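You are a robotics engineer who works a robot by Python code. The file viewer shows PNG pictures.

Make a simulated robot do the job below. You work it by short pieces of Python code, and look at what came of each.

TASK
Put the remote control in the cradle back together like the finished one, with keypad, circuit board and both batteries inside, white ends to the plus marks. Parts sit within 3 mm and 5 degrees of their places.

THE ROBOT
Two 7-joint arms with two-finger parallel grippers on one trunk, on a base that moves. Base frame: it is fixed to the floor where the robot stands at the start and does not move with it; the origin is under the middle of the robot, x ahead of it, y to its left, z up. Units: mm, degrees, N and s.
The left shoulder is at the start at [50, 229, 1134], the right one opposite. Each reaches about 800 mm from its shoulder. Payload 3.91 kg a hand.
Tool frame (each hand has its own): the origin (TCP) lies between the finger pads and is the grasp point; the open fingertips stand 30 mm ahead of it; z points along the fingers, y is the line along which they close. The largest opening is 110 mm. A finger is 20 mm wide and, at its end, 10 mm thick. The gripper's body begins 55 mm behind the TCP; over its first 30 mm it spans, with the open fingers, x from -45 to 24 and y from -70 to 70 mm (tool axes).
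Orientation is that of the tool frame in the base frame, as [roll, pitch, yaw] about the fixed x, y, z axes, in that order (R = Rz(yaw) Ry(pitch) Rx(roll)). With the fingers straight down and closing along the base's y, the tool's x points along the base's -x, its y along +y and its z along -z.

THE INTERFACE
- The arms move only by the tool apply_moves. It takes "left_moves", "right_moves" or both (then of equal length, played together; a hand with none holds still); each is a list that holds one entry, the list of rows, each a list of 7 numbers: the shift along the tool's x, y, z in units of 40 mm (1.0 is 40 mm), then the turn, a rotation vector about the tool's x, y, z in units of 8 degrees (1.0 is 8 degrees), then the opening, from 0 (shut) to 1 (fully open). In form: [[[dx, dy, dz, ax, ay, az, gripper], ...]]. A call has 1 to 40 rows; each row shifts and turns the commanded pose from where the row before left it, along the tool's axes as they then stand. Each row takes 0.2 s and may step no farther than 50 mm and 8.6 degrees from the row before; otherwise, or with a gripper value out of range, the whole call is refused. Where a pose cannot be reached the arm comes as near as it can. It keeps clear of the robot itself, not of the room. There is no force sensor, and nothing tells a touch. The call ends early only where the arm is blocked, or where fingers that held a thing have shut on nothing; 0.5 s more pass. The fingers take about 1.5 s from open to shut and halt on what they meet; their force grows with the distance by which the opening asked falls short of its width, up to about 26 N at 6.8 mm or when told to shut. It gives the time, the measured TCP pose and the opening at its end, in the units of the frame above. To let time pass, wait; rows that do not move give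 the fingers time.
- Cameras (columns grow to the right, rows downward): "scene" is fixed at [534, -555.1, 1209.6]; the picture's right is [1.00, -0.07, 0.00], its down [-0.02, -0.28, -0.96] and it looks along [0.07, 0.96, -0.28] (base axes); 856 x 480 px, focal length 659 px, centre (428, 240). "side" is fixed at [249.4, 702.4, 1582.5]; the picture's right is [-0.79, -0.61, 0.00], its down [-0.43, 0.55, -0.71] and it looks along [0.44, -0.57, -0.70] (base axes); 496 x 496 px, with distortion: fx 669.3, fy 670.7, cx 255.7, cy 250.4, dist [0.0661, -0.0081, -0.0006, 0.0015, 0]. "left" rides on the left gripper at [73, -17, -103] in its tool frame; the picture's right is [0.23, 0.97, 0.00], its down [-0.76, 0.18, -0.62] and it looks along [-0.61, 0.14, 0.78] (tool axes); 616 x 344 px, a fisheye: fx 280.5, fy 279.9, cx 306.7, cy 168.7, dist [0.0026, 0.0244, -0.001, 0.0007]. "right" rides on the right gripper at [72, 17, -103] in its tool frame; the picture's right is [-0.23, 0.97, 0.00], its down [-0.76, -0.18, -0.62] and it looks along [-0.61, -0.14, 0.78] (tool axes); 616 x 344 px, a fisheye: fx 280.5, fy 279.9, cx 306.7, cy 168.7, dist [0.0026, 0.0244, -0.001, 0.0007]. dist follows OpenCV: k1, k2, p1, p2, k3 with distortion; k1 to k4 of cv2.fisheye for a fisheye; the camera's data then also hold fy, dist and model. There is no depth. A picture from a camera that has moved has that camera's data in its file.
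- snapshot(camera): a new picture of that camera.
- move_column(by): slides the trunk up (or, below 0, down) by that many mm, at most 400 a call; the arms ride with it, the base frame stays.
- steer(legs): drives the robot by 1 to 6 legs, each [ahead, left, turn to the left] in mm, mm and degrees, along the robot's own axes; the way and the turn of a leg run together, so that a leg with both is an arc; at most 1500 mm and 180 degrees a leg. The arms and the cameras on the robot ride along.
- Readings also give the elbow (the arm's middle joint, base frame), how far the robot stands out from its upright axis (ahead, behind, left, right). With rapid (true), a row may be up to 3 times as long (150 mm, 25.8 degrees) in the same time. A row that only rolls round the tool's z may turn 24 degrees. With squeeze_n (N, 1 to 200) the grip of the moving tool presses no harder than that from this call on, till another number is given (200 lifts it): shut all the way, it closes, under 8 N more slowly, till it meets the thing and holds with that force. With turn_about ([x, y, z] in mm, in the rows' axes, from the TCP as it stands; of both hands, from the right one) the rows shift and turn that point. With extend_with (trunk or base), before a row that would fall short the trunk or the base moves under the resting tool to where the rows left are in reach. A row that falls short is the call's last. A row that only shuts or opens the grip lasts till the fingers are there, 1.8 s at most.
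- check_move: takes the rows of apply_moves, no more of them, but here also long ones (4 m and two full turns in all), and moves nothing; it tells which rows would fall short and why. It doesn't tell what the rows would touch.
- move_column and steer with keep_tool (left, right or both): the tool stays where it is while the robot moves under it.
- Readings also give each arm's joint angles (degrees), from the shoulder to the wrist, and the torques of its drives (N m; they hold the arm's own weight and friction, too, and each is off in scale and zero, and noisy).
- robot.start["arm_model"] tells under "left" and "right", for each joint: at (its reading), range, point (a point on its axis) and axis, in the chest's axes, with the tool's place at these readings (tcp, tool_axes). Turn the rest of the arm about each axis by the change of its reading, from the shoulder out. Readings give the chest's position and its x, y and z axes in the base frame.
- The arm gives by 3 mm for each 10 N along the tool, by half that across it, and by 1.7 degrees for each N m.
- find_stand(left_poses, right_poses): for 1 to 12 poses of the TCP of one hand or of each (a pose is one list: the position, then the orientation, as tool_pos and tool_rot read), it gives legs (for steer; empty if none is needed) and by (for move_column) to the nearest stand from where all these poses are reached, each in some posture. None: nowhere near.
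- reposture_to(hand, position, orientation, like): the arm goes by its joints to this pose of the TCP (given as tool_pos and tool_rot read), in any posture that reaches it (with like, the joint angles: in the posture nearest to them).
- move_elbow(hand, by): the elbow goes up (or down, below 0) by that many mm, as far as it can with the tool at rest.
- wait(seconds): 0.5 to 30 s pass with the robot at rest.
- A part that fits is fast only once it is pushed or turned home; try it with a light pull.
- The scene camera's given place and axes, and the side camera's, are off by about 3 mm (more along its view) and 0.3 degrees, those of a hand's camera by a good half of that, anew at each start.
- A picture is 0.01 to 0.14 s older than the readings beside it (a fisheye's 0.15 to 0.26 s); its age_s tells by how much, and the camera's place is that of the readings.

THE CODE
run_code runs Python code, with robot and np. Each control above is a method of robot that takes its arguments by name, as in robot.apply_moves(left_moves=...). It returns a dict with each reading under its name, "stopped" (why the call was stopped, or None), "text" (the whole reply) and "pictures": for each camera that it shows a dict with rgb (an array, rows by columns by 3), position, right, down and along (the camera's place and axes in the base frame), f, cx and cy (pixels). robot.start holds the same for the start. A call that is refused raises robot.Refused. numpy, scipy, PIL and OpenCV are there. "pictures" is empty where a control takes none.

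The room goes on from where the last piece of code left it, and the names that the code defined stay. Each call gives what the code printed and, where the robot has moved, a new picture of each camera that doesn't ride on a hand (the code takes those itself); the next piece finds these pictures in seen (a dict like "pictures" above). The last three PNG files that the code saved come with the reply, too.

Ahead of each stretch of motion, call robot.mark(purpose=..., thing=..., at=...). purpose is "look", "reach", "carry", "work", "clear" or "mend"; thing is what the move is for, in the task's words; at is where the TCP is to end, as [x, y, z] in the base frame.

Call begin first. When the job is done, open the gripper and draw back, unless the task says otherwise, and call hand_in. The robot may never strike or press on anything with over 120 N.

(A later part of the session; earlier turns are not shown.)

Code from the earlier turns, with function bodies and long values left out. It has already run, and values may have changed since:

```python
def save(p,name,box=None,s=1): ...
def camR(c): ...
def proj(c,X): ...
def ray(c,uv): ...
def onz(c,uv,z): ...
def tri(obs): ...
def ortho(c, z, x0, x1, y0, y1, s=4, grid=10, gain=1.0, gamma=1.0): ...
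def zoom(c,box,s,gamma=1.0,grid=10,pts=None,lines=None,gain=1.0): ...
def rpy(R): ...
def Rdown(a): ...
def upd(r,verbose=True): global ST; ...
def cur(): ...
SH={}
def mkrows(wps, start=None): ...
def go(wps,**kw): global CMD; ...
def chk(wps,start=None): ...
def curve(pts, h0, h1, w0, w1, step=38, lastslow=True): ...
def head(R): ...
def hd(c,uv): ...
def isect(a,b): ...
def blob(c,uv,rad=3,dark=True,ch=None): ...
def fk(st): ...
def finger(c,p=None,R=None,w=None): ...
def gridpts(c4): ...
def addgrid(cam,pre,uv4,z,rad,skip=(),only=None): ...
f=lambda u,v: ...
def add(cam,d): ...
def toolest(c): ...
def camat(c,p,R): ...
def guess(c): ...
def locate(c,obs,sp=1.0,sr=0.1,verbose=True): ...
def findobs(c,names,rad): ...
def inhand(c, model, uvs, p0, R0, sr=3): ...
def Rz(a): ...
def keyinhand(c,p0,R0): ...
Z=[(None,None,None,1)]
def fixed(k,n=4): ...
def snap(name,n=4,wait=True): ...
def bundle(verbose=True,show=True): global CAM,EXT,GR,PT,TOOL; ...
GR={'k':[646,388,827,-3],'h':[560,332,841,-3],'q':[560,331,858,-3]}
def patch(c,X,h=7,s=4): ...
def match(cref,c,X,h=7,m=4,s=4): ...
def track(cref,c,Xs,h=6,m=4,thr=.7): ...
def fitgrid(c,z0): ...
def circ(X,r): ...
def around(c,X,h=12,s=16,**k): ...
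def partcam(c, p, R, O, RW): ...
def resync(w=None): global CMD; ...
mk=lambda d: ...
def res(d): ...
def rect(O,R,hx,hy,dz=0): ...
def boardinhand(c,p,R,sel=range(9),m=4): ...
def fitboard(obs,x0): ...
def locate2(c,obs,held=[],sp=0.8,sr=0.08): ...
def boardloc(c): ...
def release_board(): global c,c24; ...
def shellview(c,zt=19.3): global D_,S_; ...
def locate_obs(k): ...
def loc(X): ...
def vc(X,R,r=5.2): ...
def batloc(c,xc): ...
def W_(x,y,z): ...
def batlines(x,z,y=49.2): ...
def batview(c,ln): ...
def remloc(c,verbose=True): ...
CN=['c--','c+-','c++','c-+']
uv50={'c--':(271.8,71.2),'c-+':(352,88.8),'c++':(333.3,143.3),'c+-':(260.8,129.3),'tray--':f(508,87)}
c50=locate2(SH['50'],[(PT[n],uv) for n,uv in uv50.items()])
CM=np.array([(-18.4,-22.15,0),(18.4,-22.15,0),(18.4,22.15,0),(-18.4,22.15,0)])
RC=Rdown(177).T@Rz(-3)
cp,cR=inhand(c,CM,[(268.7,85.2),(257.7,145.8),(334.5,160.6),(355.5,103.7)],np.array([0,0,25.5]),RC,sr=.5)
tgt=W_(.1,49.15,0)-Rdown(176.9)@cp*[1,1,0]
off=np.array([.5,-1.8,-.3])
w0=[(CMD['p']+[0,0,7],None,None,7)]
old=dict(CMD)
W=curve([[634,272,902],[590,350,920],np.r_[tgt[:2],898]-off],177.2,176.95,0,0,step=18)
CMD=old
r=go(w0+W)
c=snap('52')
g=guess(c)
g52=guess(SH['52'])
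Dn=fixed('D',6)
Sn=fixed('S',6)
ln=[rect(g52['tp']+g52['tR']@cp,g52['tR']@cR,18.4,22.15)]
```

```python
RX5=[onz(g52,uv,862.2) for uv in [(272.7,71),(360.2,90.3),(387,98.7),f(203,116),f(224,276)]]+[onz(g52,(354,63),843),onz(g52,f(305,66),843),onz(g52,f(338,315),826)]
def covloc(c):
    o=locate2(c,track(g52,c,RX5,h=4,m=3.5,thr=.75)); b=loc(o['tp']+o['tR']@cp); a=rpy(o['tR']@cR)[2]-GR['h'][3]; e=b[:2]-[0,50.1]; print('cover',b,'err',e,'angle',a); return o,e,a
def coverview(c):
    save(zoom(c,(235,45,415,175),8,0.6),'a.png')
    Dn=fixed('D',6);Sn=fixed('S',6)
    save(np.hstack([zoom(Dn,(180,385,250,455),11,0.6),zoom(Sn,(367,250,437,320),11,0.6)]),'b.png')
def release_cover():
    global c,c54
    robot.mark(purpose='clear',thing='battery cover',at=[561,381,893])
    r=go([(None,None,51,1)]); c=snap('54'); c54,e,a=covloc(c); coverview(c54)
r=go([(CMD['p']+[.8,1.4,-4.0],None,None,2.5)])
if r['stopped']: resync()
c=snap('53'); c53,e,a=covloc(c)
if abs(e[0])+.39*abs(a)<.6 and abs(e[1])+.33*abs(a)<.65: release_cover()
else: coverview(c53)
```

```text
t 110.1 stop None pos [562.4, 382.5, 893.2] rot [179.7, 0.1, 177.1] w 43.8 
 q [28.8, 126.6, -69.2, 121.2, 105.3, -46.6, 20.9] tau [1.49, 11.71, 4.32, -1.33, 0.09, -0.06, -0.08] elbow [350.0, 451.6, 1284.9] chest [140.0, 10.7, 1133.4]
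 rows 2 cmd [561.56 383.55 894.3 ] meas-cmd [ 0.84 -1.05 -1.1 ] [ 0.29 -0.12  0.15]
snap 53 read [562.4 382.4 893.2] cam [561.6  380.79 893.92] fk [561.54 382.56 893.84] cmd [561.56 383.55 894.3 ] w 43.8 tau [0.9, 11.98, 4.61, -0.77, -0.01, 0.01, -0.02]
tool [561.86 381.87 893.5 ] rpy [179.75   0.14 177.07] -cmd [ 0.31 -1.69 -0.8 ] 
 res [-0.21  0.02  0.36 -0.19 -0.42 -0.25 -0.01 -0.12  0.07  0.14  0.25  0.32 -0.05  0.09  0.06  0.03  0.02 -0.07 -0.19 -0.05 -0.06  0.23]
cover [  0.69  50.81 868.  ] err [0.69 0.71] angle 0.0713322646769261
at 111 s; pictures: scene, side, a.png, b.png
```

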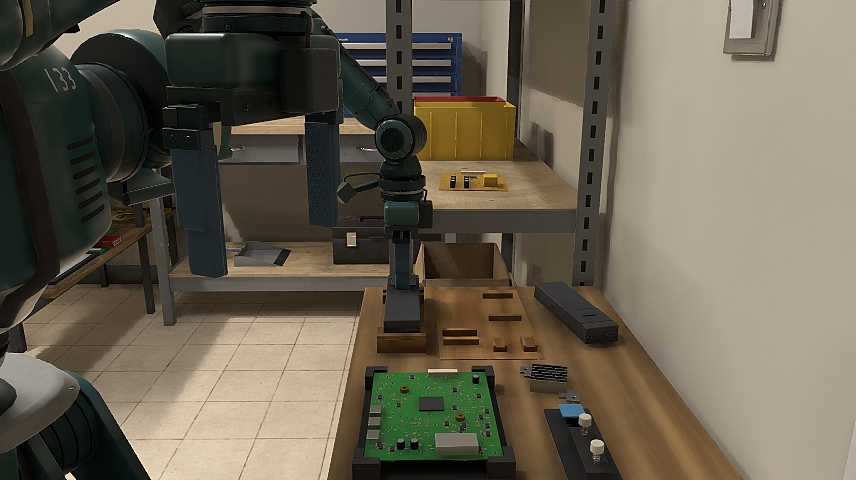

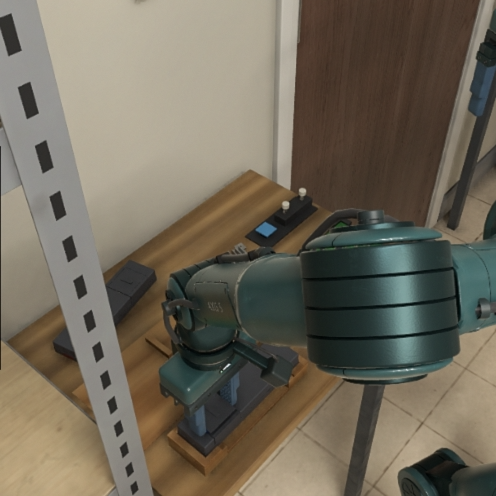

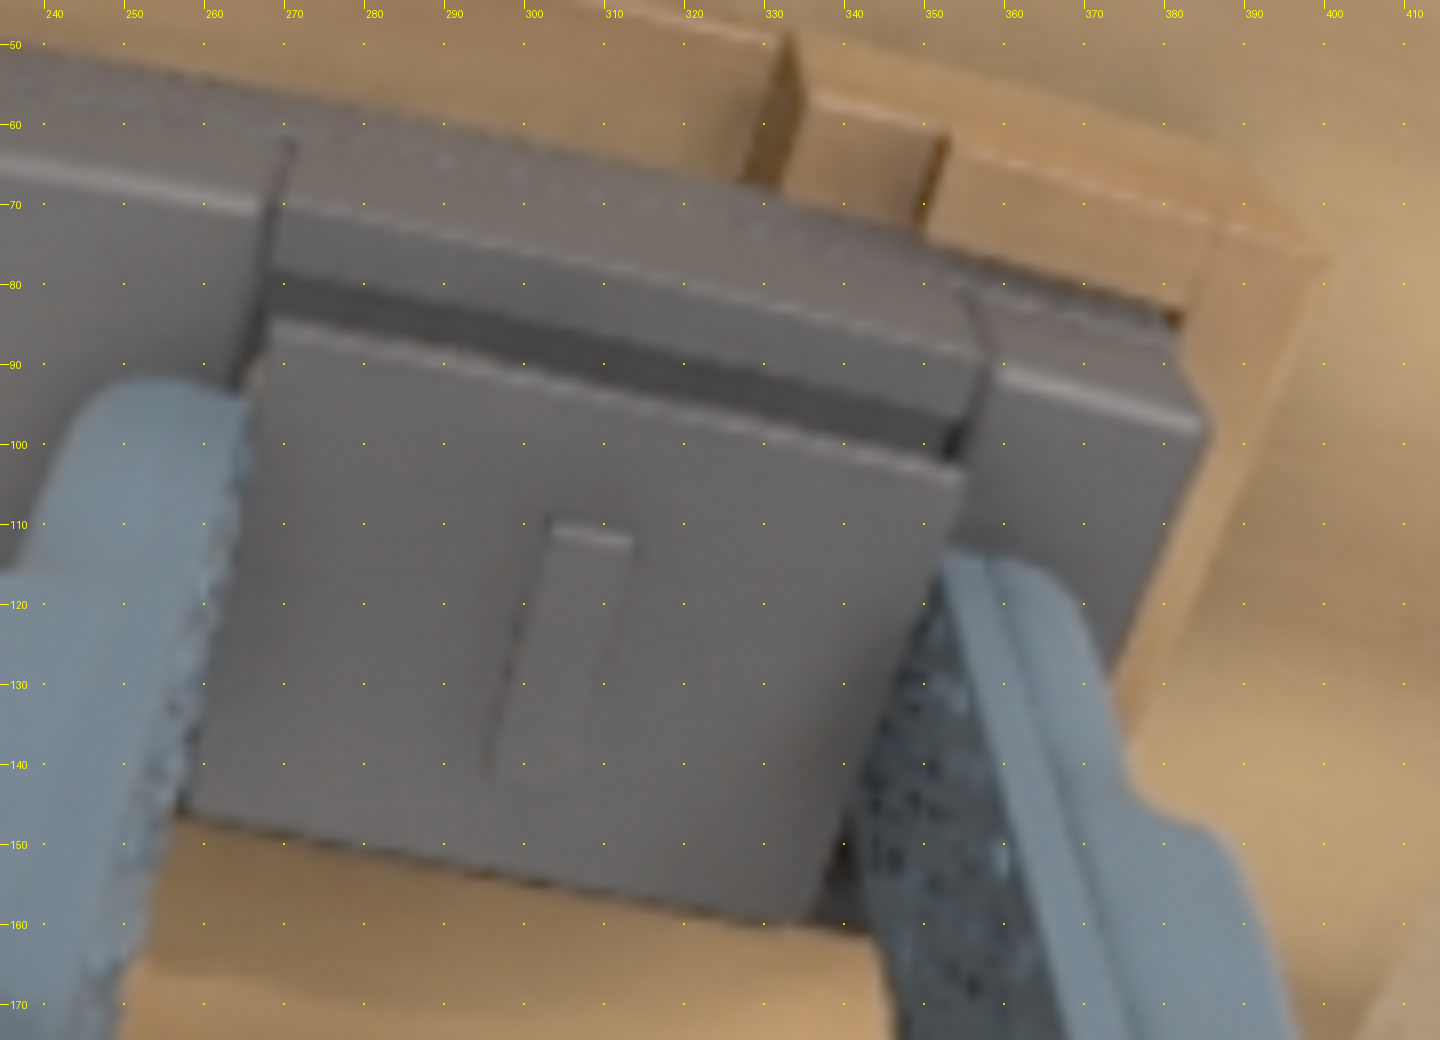

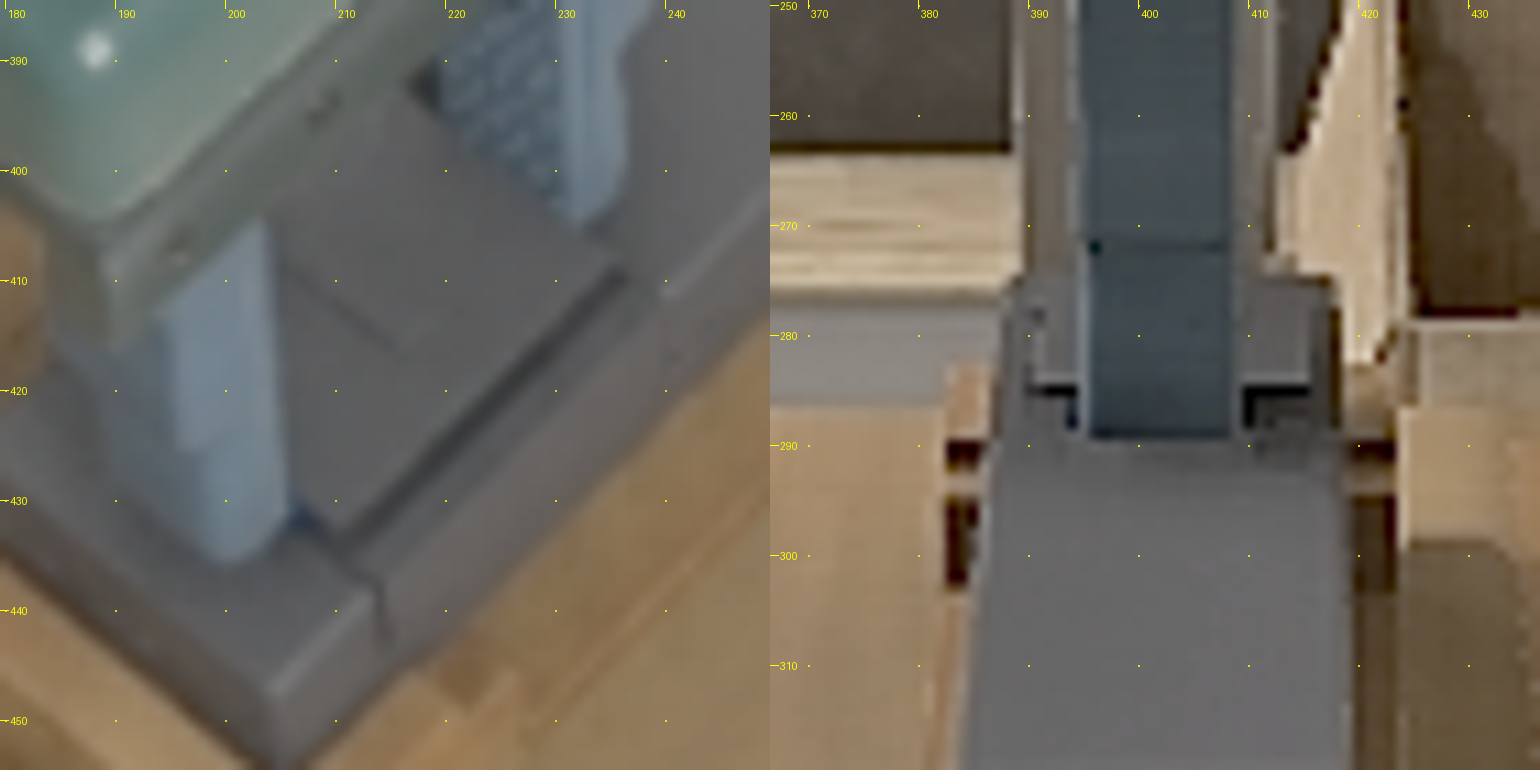

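```python
robot.mark(purpose="carry", thing="battery cover", at=[561.2,381.2,893.0])
r=go([(CMD['p']+np.array([-.6,-.6,-.5]),None,None,2.5)])
print(r['stopped'])
c=snap('53b'); c53,e,a=covloc(c); print(e,a)
print(r['text'])
coverview(c)
```

```text
t 111.1 stop None pos [562.3, 382.3, 893.2] rot [179.7, 0.3, 177.1] w 43.8 
 q [28.8, 126.6, -69.2, 121.3, 105.1, -46.5, 21.0] tau [0.2, 10.42, 3.7, 0.85, 0.28, -0.01, -0.03] elbow [352.5, 453.2, 1288.5] chest [140.0, 10.8, 1133.5]
 rows 1 cmd [560.96 382.95 893.8 ] meas-cmd [ 1.34 -0.65 -0.6 ] [ 0.28 -0.32  0.15]
None
snap 53b read [561.9 382.2 893.2] cam [561.71 381.42 894.25] fk [560.98 382.36 893.71] cmd [560.96 382.95 893.8 ] w 43.7 tau [0.79, 10.37, 3.96, 0.63, 0.34, -0.06, -0.04]
tool [561.63 381.54 893.53] rpy [179.69   0.23 176.99] -cmd [ 0.68 -1.41 -0.27] 
 res [-0.11  0.6  -0.38  0.5  -0.62  0.8   0.08 -0.18 -0.01 -0.09  0.81 -2.07 -0.2  -0.45  0.52  0.04  0.13 -0.57 -0.23  0.49  0.41 -0.52]
cover [  0.52  50.5  868.03] err [0.52 0.4 ] angle -0.006985317580739281
[0.52 0.4 ] -0.006985317580739281
time: 111.1
left_tool_pos: [562.3, 382.3, 893.2]
left_tool_rot: [179.7, 0.3, 177.1]
left_grip_width: 43.8
left_joint angles: [28.8, 126.6, -69.2, 121.3, 105.1, -46.5, 21.0]
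left_joint torques: [0.2, 10.42, 3.7, 0.85, 0.28, -0.01, -0.03]
left_elbow: [352.5, 453.2, 1288.5]
right_tool_pos: [460.1, -136.5, 1111.5]
right_tool_rot: [179.9, 0.0, 151.6]
right_grip_width: 110.0
right_joint angles: [99.1, 8.5, -68.3, 98.8, -76.7, 111.0, -85.5]
right_joint torques: [11.81, 1.23, 5.41, -0.9, 0.05, 0.04, -0.06]
right_elbow: [328.4, -382.3, 1191.3]
left joints allow a turn about the tool's z of: [190.0, -190.0]
trunk travel left (down, up): [-354.0, 149.0]
robot x, y, heading: [141.3, 9.9, -28.5]
stands out: [415.0, 295.0, 588.0, 313.0]
chest position: [140.0, 10.8, 1133.5]
chest axes: [[0.88, -0.475, 0.0001], [0.475, 0.88, 0.0], [0.0, 0.0, 1.0]]
at 112 s; pictures: scene, side, a.png, b.png
```

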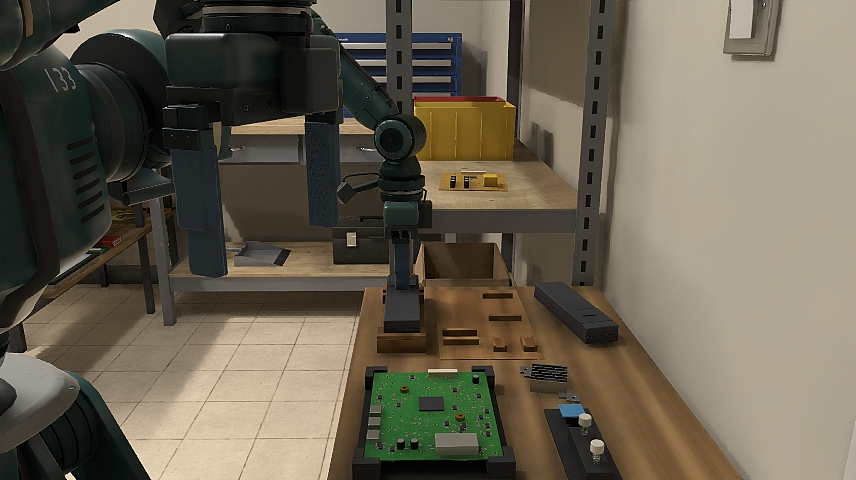

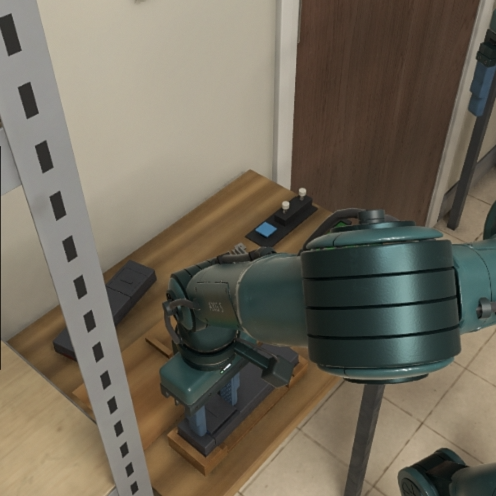

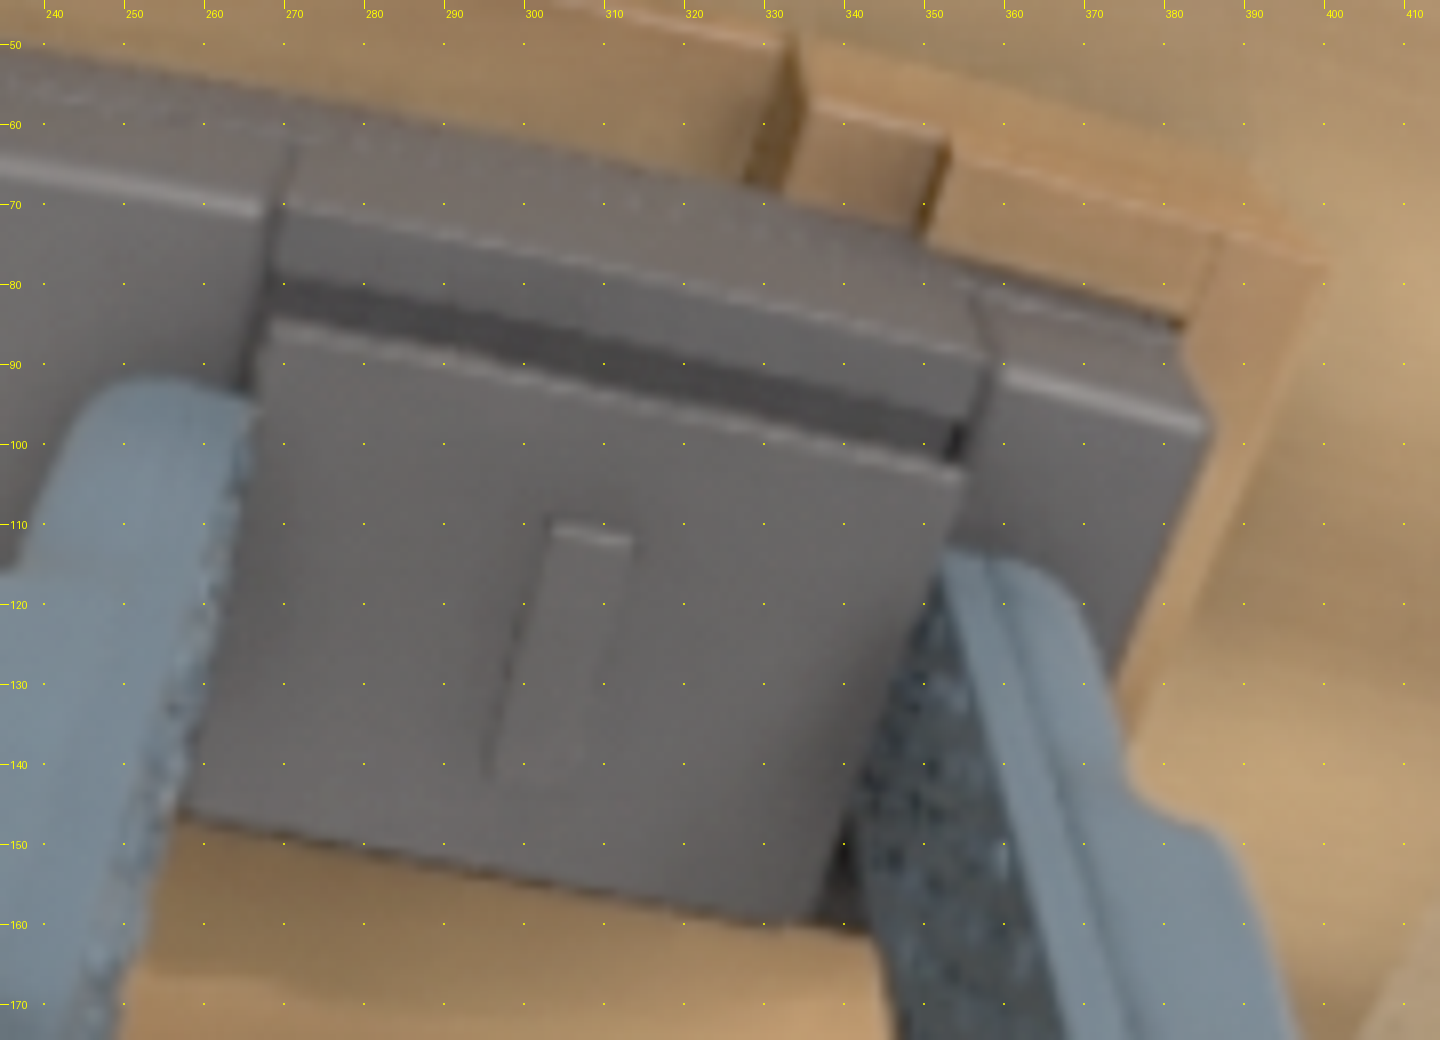

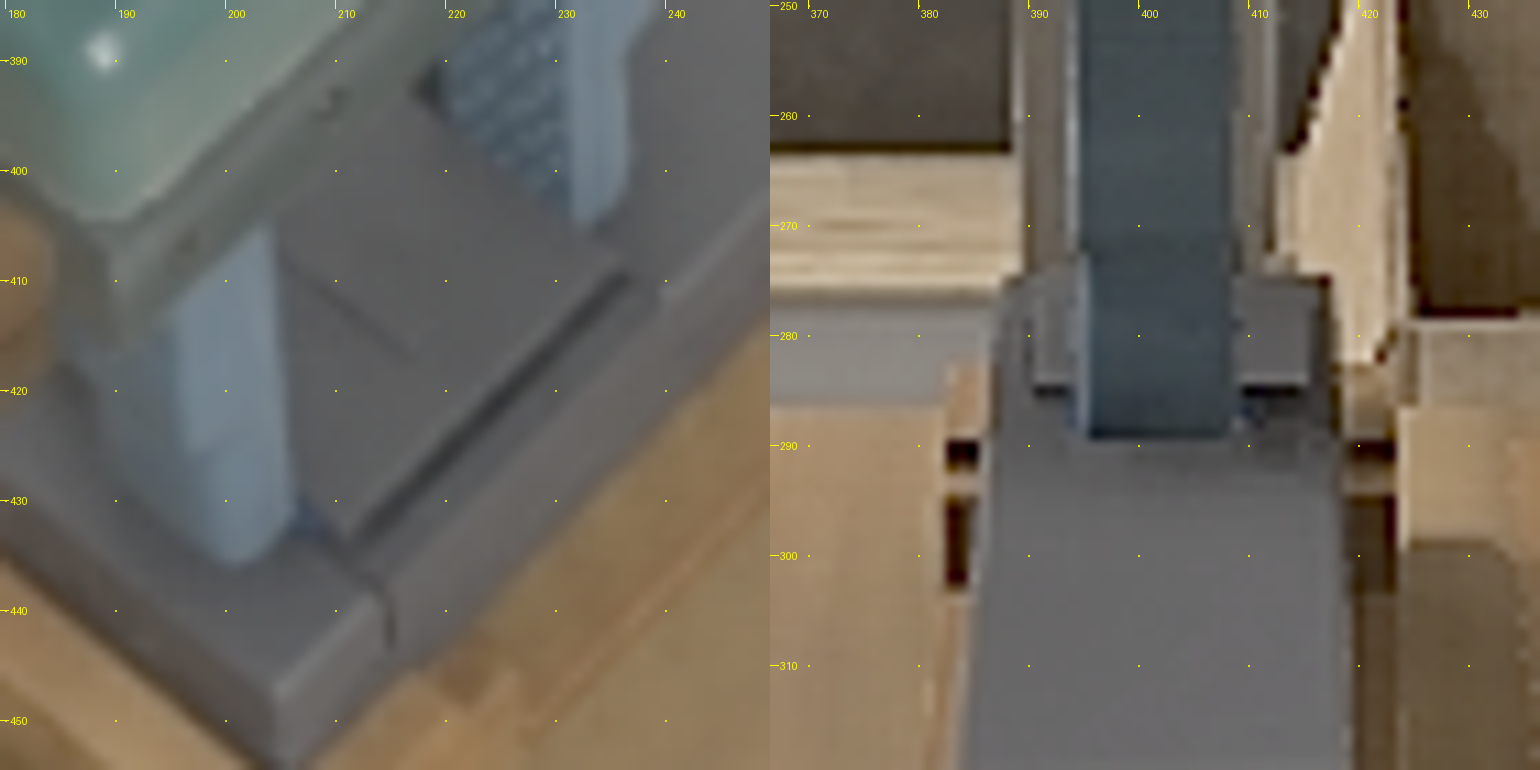

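```python
r=go([(CMD['p']+np.array([-.45,-.35,-.6]),None,None,2.5)])
c=snap('53c'); c53,e,a=covloc(c); print(e,a)
if abs(e[0])<0.6 and abs(e[1])<0.65:
    release_cover()
else:
    coverview(c53)
```

```text
t 111.9 stop None pos [561.9, 382.2, 893.2] rot [179.7, 0.3, 177.1] w 43.7 
 q [28.8, 126.7, -69.2, 121.4, 105.1, -46.4, 21.1] tau [0.65, 10.07, 3.98, 0.62, 0.33, -0.05, -0.06] elbow [352.5, 453.2, 1288.5] chest [140.0, 10.8, 1133.4]
 rows 1 cmd [560.51 382.6  893.2 ] meas-cmd [ 1.39 -0.4   0.  ] [ 0.28 -0.32  0.15]
snap 53c read [560.8 381.6 894. ] cam [561.7  381.42 894.24] fk [560.98 382.36 893.71] cmd [560.51 382.6  893.2 ] w 43.7 tau [0.77, 10.15, 3.9, 0.53, 0.34, -0.05, -0.06]
tool [561.61 381.52 893.57] rpy [179.68   0.22 176.98] -cmd [ 1.11 -1.08  0.37] 
 res [-0.06  0.62 -0.06  0.74 -0.97  0.75  0.24 -0.23  0.04  0.05  0.76 -2.19 -0.41 -0.39  0.47 -0.31  0.57 -0.34 -0.52  0.57  0.54 -0.69]
cover [  0.49  50.48 868.07] err [0.49 0.38] angle -0.023717426472061653
[0.49 0.38] -0.023717426472061653
t 113.0 stop None pos [559.2, 380.0, 892.7] rot [179.9, 0.3, 176.7] w 50.7 
 q [28.9, 126.8, -69.4, 121.7, 105.0, -46.2, 20.8] tau [1.2, 10.07, 4.06, -0.17, 0.26, -0.08, -0.1] elbow [349.8, 452.9, 1287.1] chest [139.9, 10.6, 1133.4]
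 rows 1 cmd [560.51 382.6  893.2 ] meas-cmd [-1.31 -2.6  -0.5 ] [ 0.08 -0.31 -0.25]
snap 54 read [559.2 380.  892.6] cam [559.77 381.43 894.09] fk [559.29 381.51 893.39] cmd [560.51 382.6  893.2 ] w 50.7 tau [1.0, 10.05, 3.98, -0.2, 0.15, 0.0, -0.05]
tool [560.79 380.79 893.3 ] rpy [179.86   0.2  176.47] -cmd [ 0.29 -1.81  0.1 ] 
 res [ 0.01  0.14 -0.97  1.07 -0.87  1.75 -0.18  0.48 -0.48  0.05  1.25 -1.96  0.28 -1.94  1.23 -0.43  1.71 -0.24 -0.07  1.12  0.72 -2.  ]
cover [ -0.3   49.61 867.8 ] err [-0.3  -0.49] angle -0.5269297774931312
at 114 s; pictures: scene, side, a.png, b.png
```

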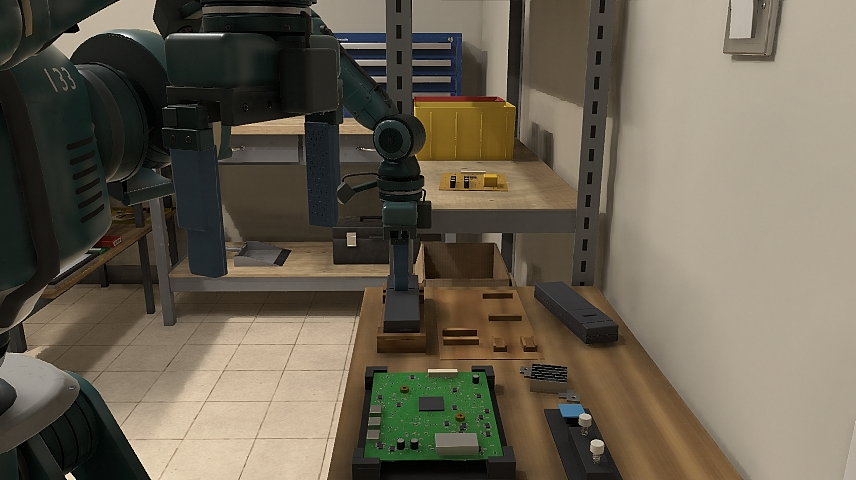

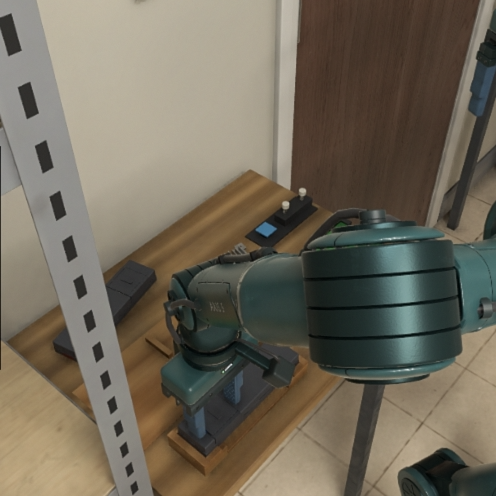

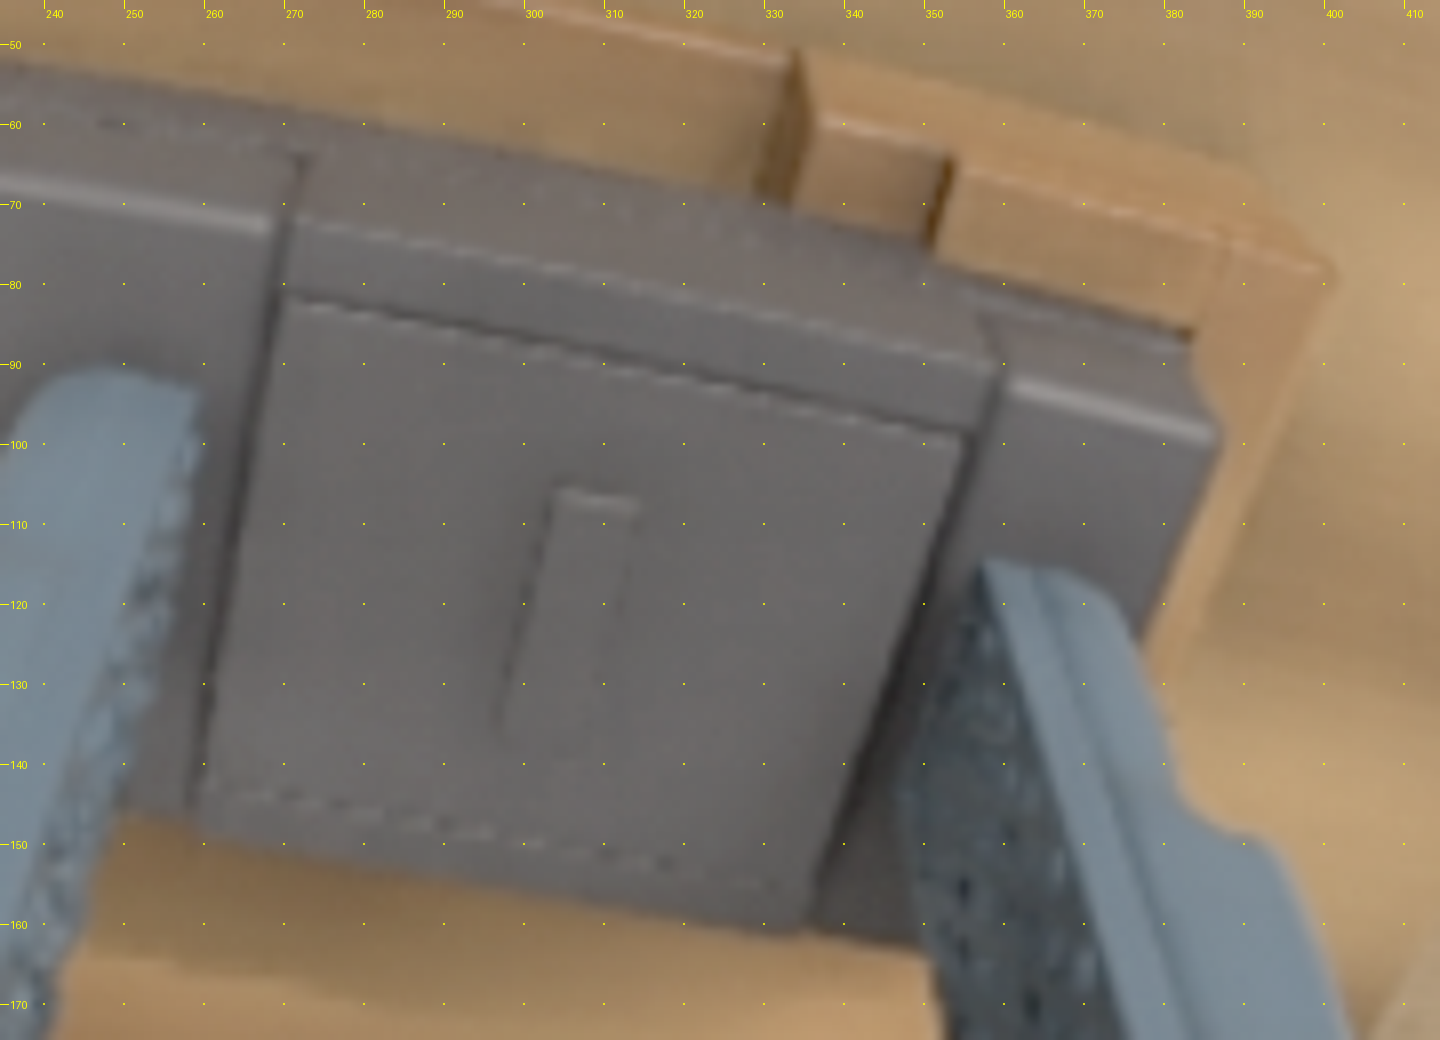

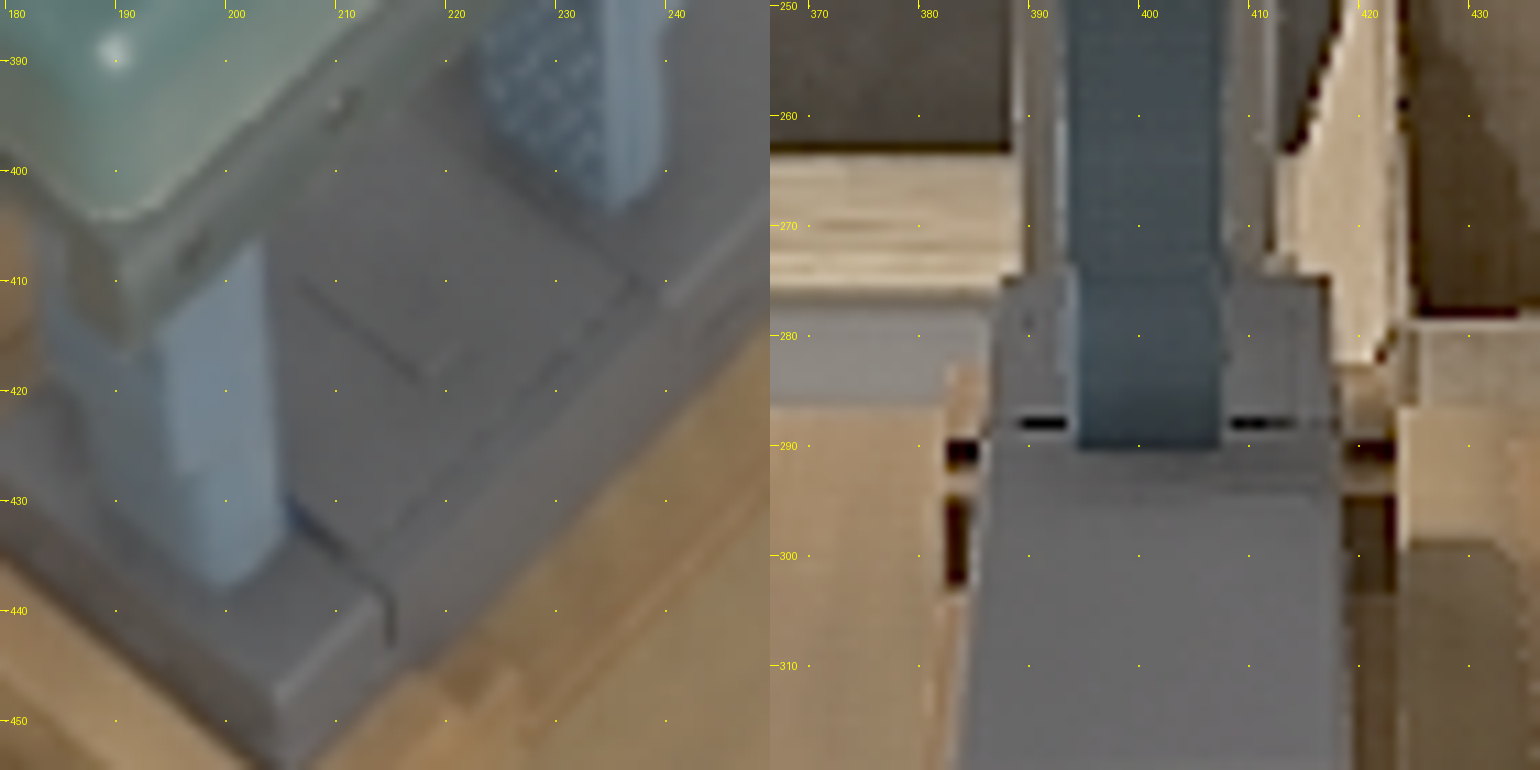

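```python
print(Z, W_(0.1,49.8,863))
c=c54
for uv in [(270.3,82),(355,99),(335,156.5),(260,143)]:
    print(uv,[np.round(loc(onz(c,uv,z)),2) for z in (862.4,863.4,864.4)])
```

```text
[(None, None, None, 1)] [562.34 380.73 863.  ]
(270.3, 82) [array([-18.44,  27.96, 862.4 ]), array([-18.85,  28.01, 863.4 ]), array([-19.25,  28.06, 864.4 ])]
(355, 99) [array([-19.04,  72.37, 862.4 ]), array([-19.44,  72.09, 863.4 ]), array([-19.84,  71.8 , 864.4 ])]
(335, 156.5) [array([ 19.28,  72.52, 862.4 ]), array([ 18.59,  72.24, 863.4 ]), array([ 17.9 ,  71.95, 864.4 ])]
(260, 143) [array([ 19.6 ,  27.97, 862.4 ]), array([ 18.91,  28.02, 863.4 ]), array([ 18.22,  28.07, 864.4 ])]
at 114 s; pictures: none, as the robot has not moved
```

```python
robot.mark(purpose="work", thing="battery cover", at=[562.3,380.7,893.0])
px,py=561.9,382.4
r=go([([px-.4,py,900.5],None,51,8),(None,None,0,1),([px,py,895],None,0,3),([px,py,886],None,0,2.3)]+Z+Z, squeeze_n=200)
c=snap('55'); c55,e,a=covloc(c); coverview(c55)
```

```text
t 116.2 stop None pos [562.7, 381.3, 893.9] rot [179.7, 0.3, 176.6] w 0.0 
 q [28.8, 126.4, -69.0, 121.1, 105.1, -46.6, 20.6] tau [-1.44, 5.32, 0.59, 0.09, -0.12, 0.29, -0.03] elbow [351.5, 453.5, 1283.7] chest [139.2, 8.8, 1133.3]
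 rows 10 cmd [561.9 382.4 886. ] meas-cmd [ 0.8 -1.1  7.9] [ 0.28 -0.32 -0.35]
snap 55 read [562.8 381.3 893.9] cam [561.79 379.48 895.36] fk [562.29 380.52 894.42] cmd [561.9 382.4 886. ] w 0.0 tau [-1.43, 5.02, 0.49, 0.13, -0.15, 0.31, -0.01]
tool [562.73 380.9  894.63] rpy [179.61   0.3  176.48] -cmd [ 0.83 -1.5   8.63] 
 res [-0.67  0.43 -0.34  0.87 -0.64  1.34  0.01 -0.05 -0.18  0.52  1.14 -2.9   0.62 -1.44  0.5  -0.2   0.55  0.59  0.09  1.06  0.47 -1.21]
cover [  1.68  49.95 869.13] err [ 1.68 -0.15] angle -0.5238747000531645
at 117 s; pictures: scene, side, a.png, b.png
```

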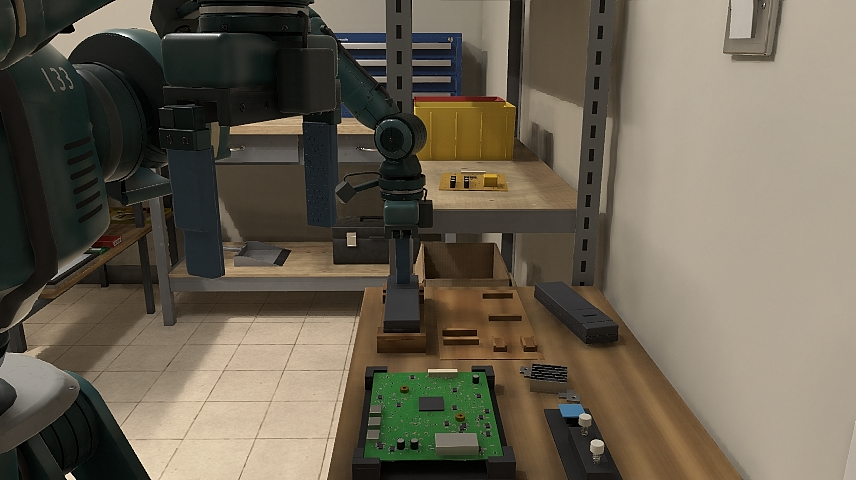

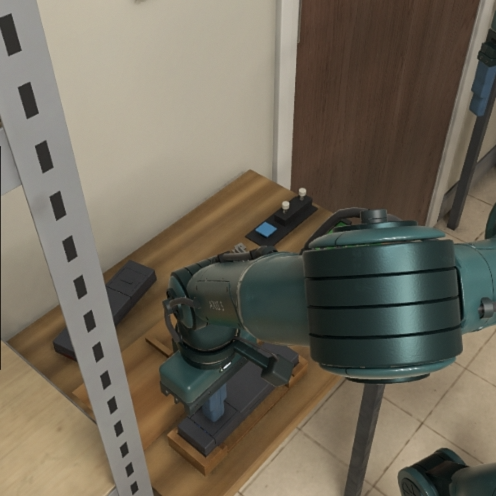

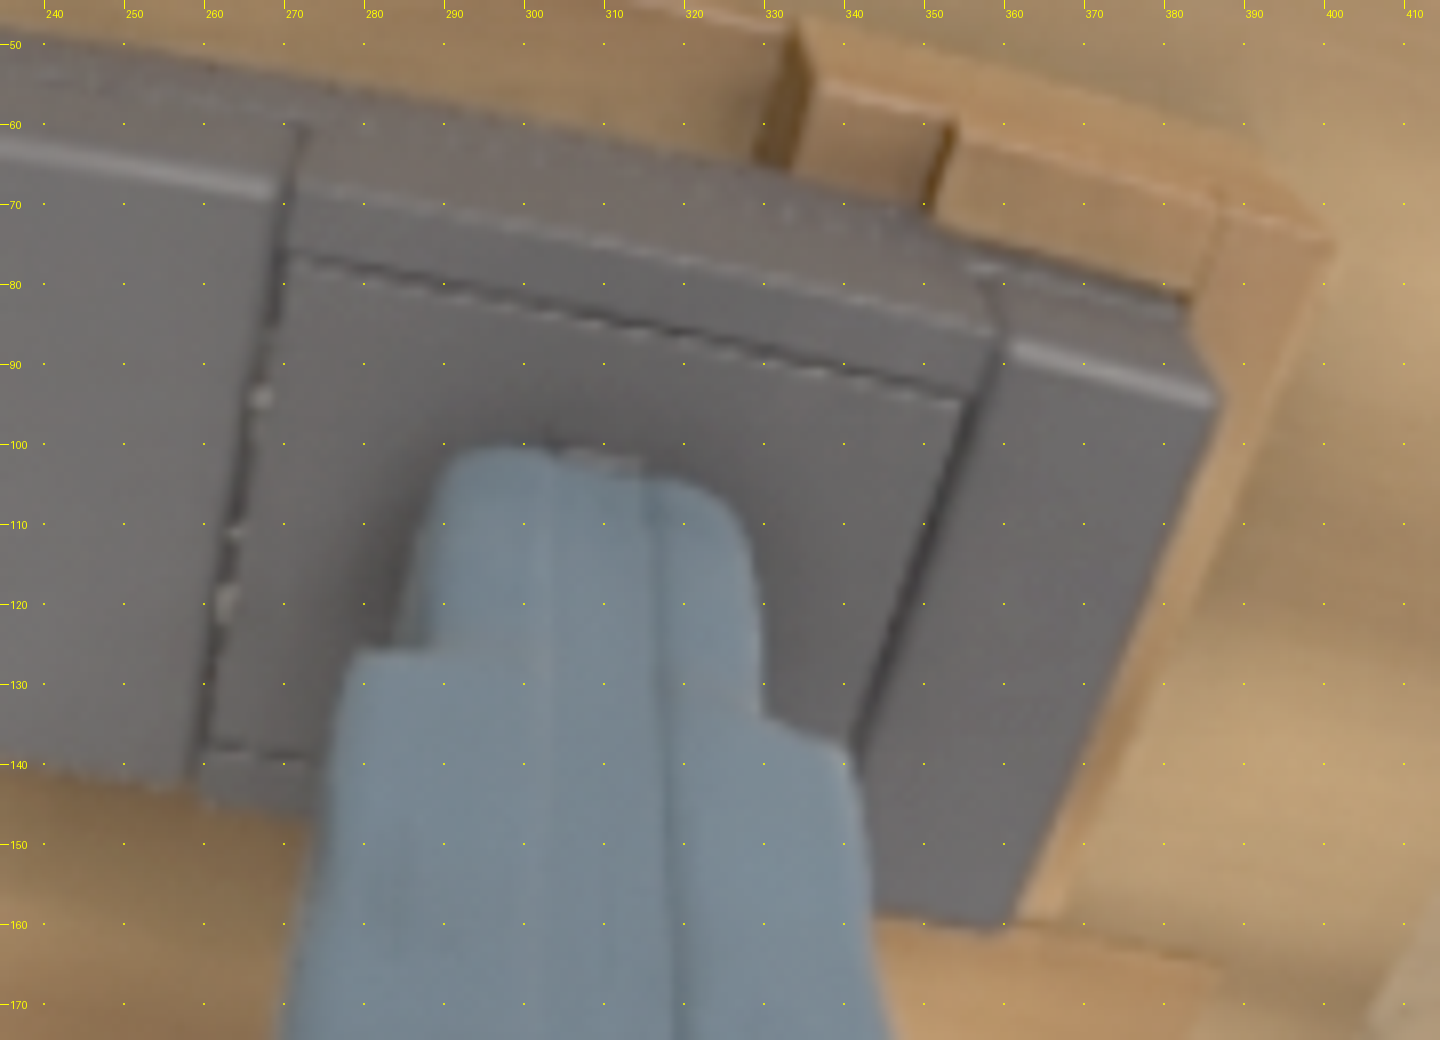

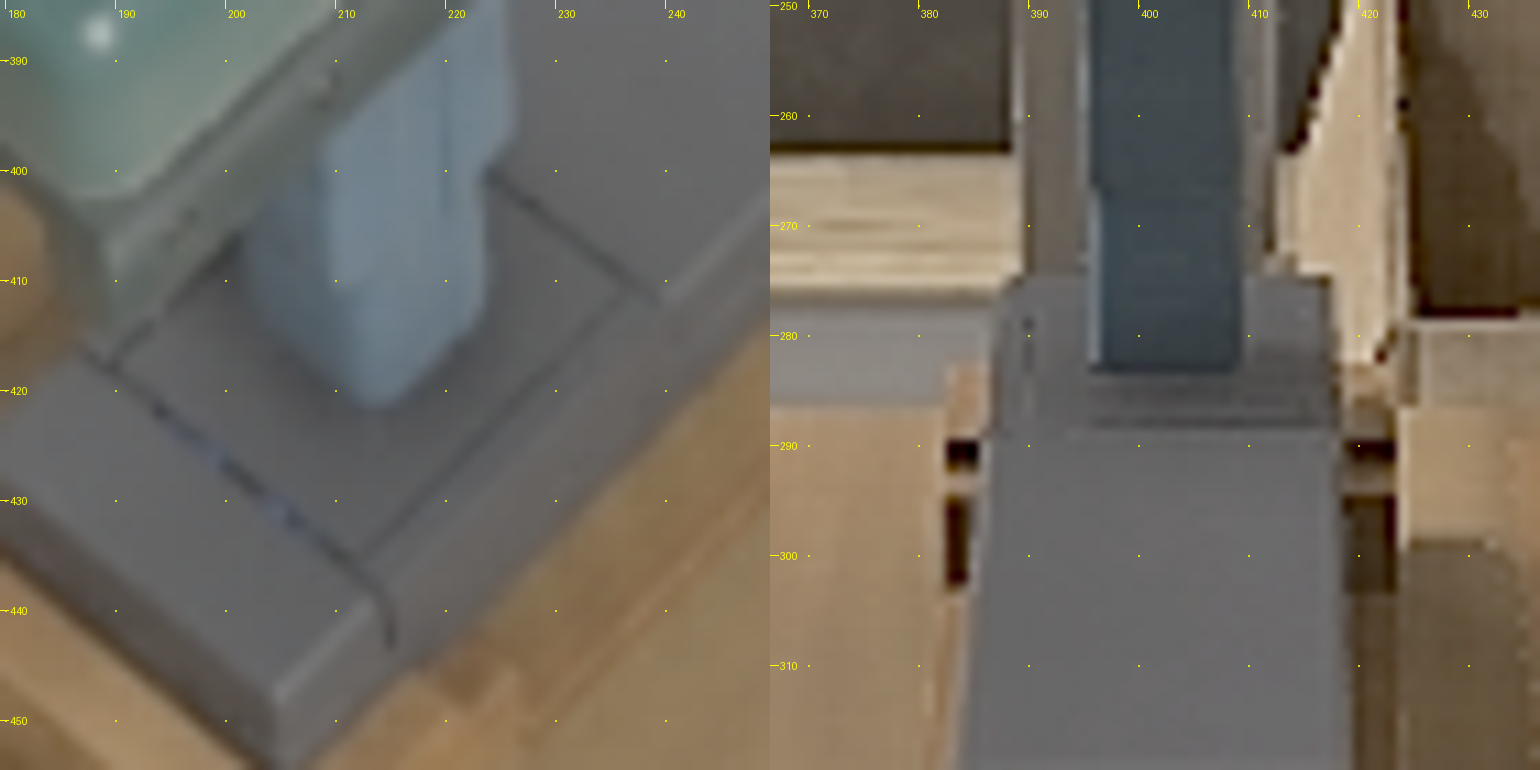

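```python
robot.mark(purpose="reach", thing="battery cover", at=[562.3,380.7,893.0])
r=go([([px,py,897],None,0,4),([px,py,897.5],None,15,1)]+Z)
c=snap('56'); c56,e,a=covloc(c); coverview(c56)
```

```text
t 118.0 stop None pos [562.7, 382.8, 897.3] rot [179.8, 0.2, 176.7] w 14.9 
 q [29.2, 127.0, -68.9, 121.2, 105.9, -47.2, 20.0] tau [1.26, 12.27, 4.66, -0.85, 0.0, 0.0, -0.03] elbow [348.6, 454.8, 1285.4] chest [140.8, 11.1, 1132.9]
 rows 5 cmd [561.9 382.4 897.5] meas-cmd [ 0.8  0.4 -0.2] [ 0.19 -0.21 -0.25]
snap 56 read [562.6 382.8 897.4] cam [563.67 381.2  896.59] fk [562.49 383.03 896.87] cmd [561.9 382.4 897.5] w 14.9 tau [0.93, 11.84, 4.6, -1.23, -0.03, -0.01, -0.05]
tool [562.7  381.88 897.32] rpy [179.8    0.18 176.53] -cmd [ 0.8  -0.52 -0.18] 
 res [-0.51  0.31 -0.72  0.89 -0.78  1.31 -0.15 -0.32 -0.61  0.32  1.49 -2.29  0.47 -1.46  1.29  0.17 -0.28 -0.58  0.47  0.89  0.43 -1.53]
cover [  1.54  50.84 871.82] err [1.54 0.74] angle -0.4706494517928128
at 119 s; pictures: scene, side, a.png, b.png
```

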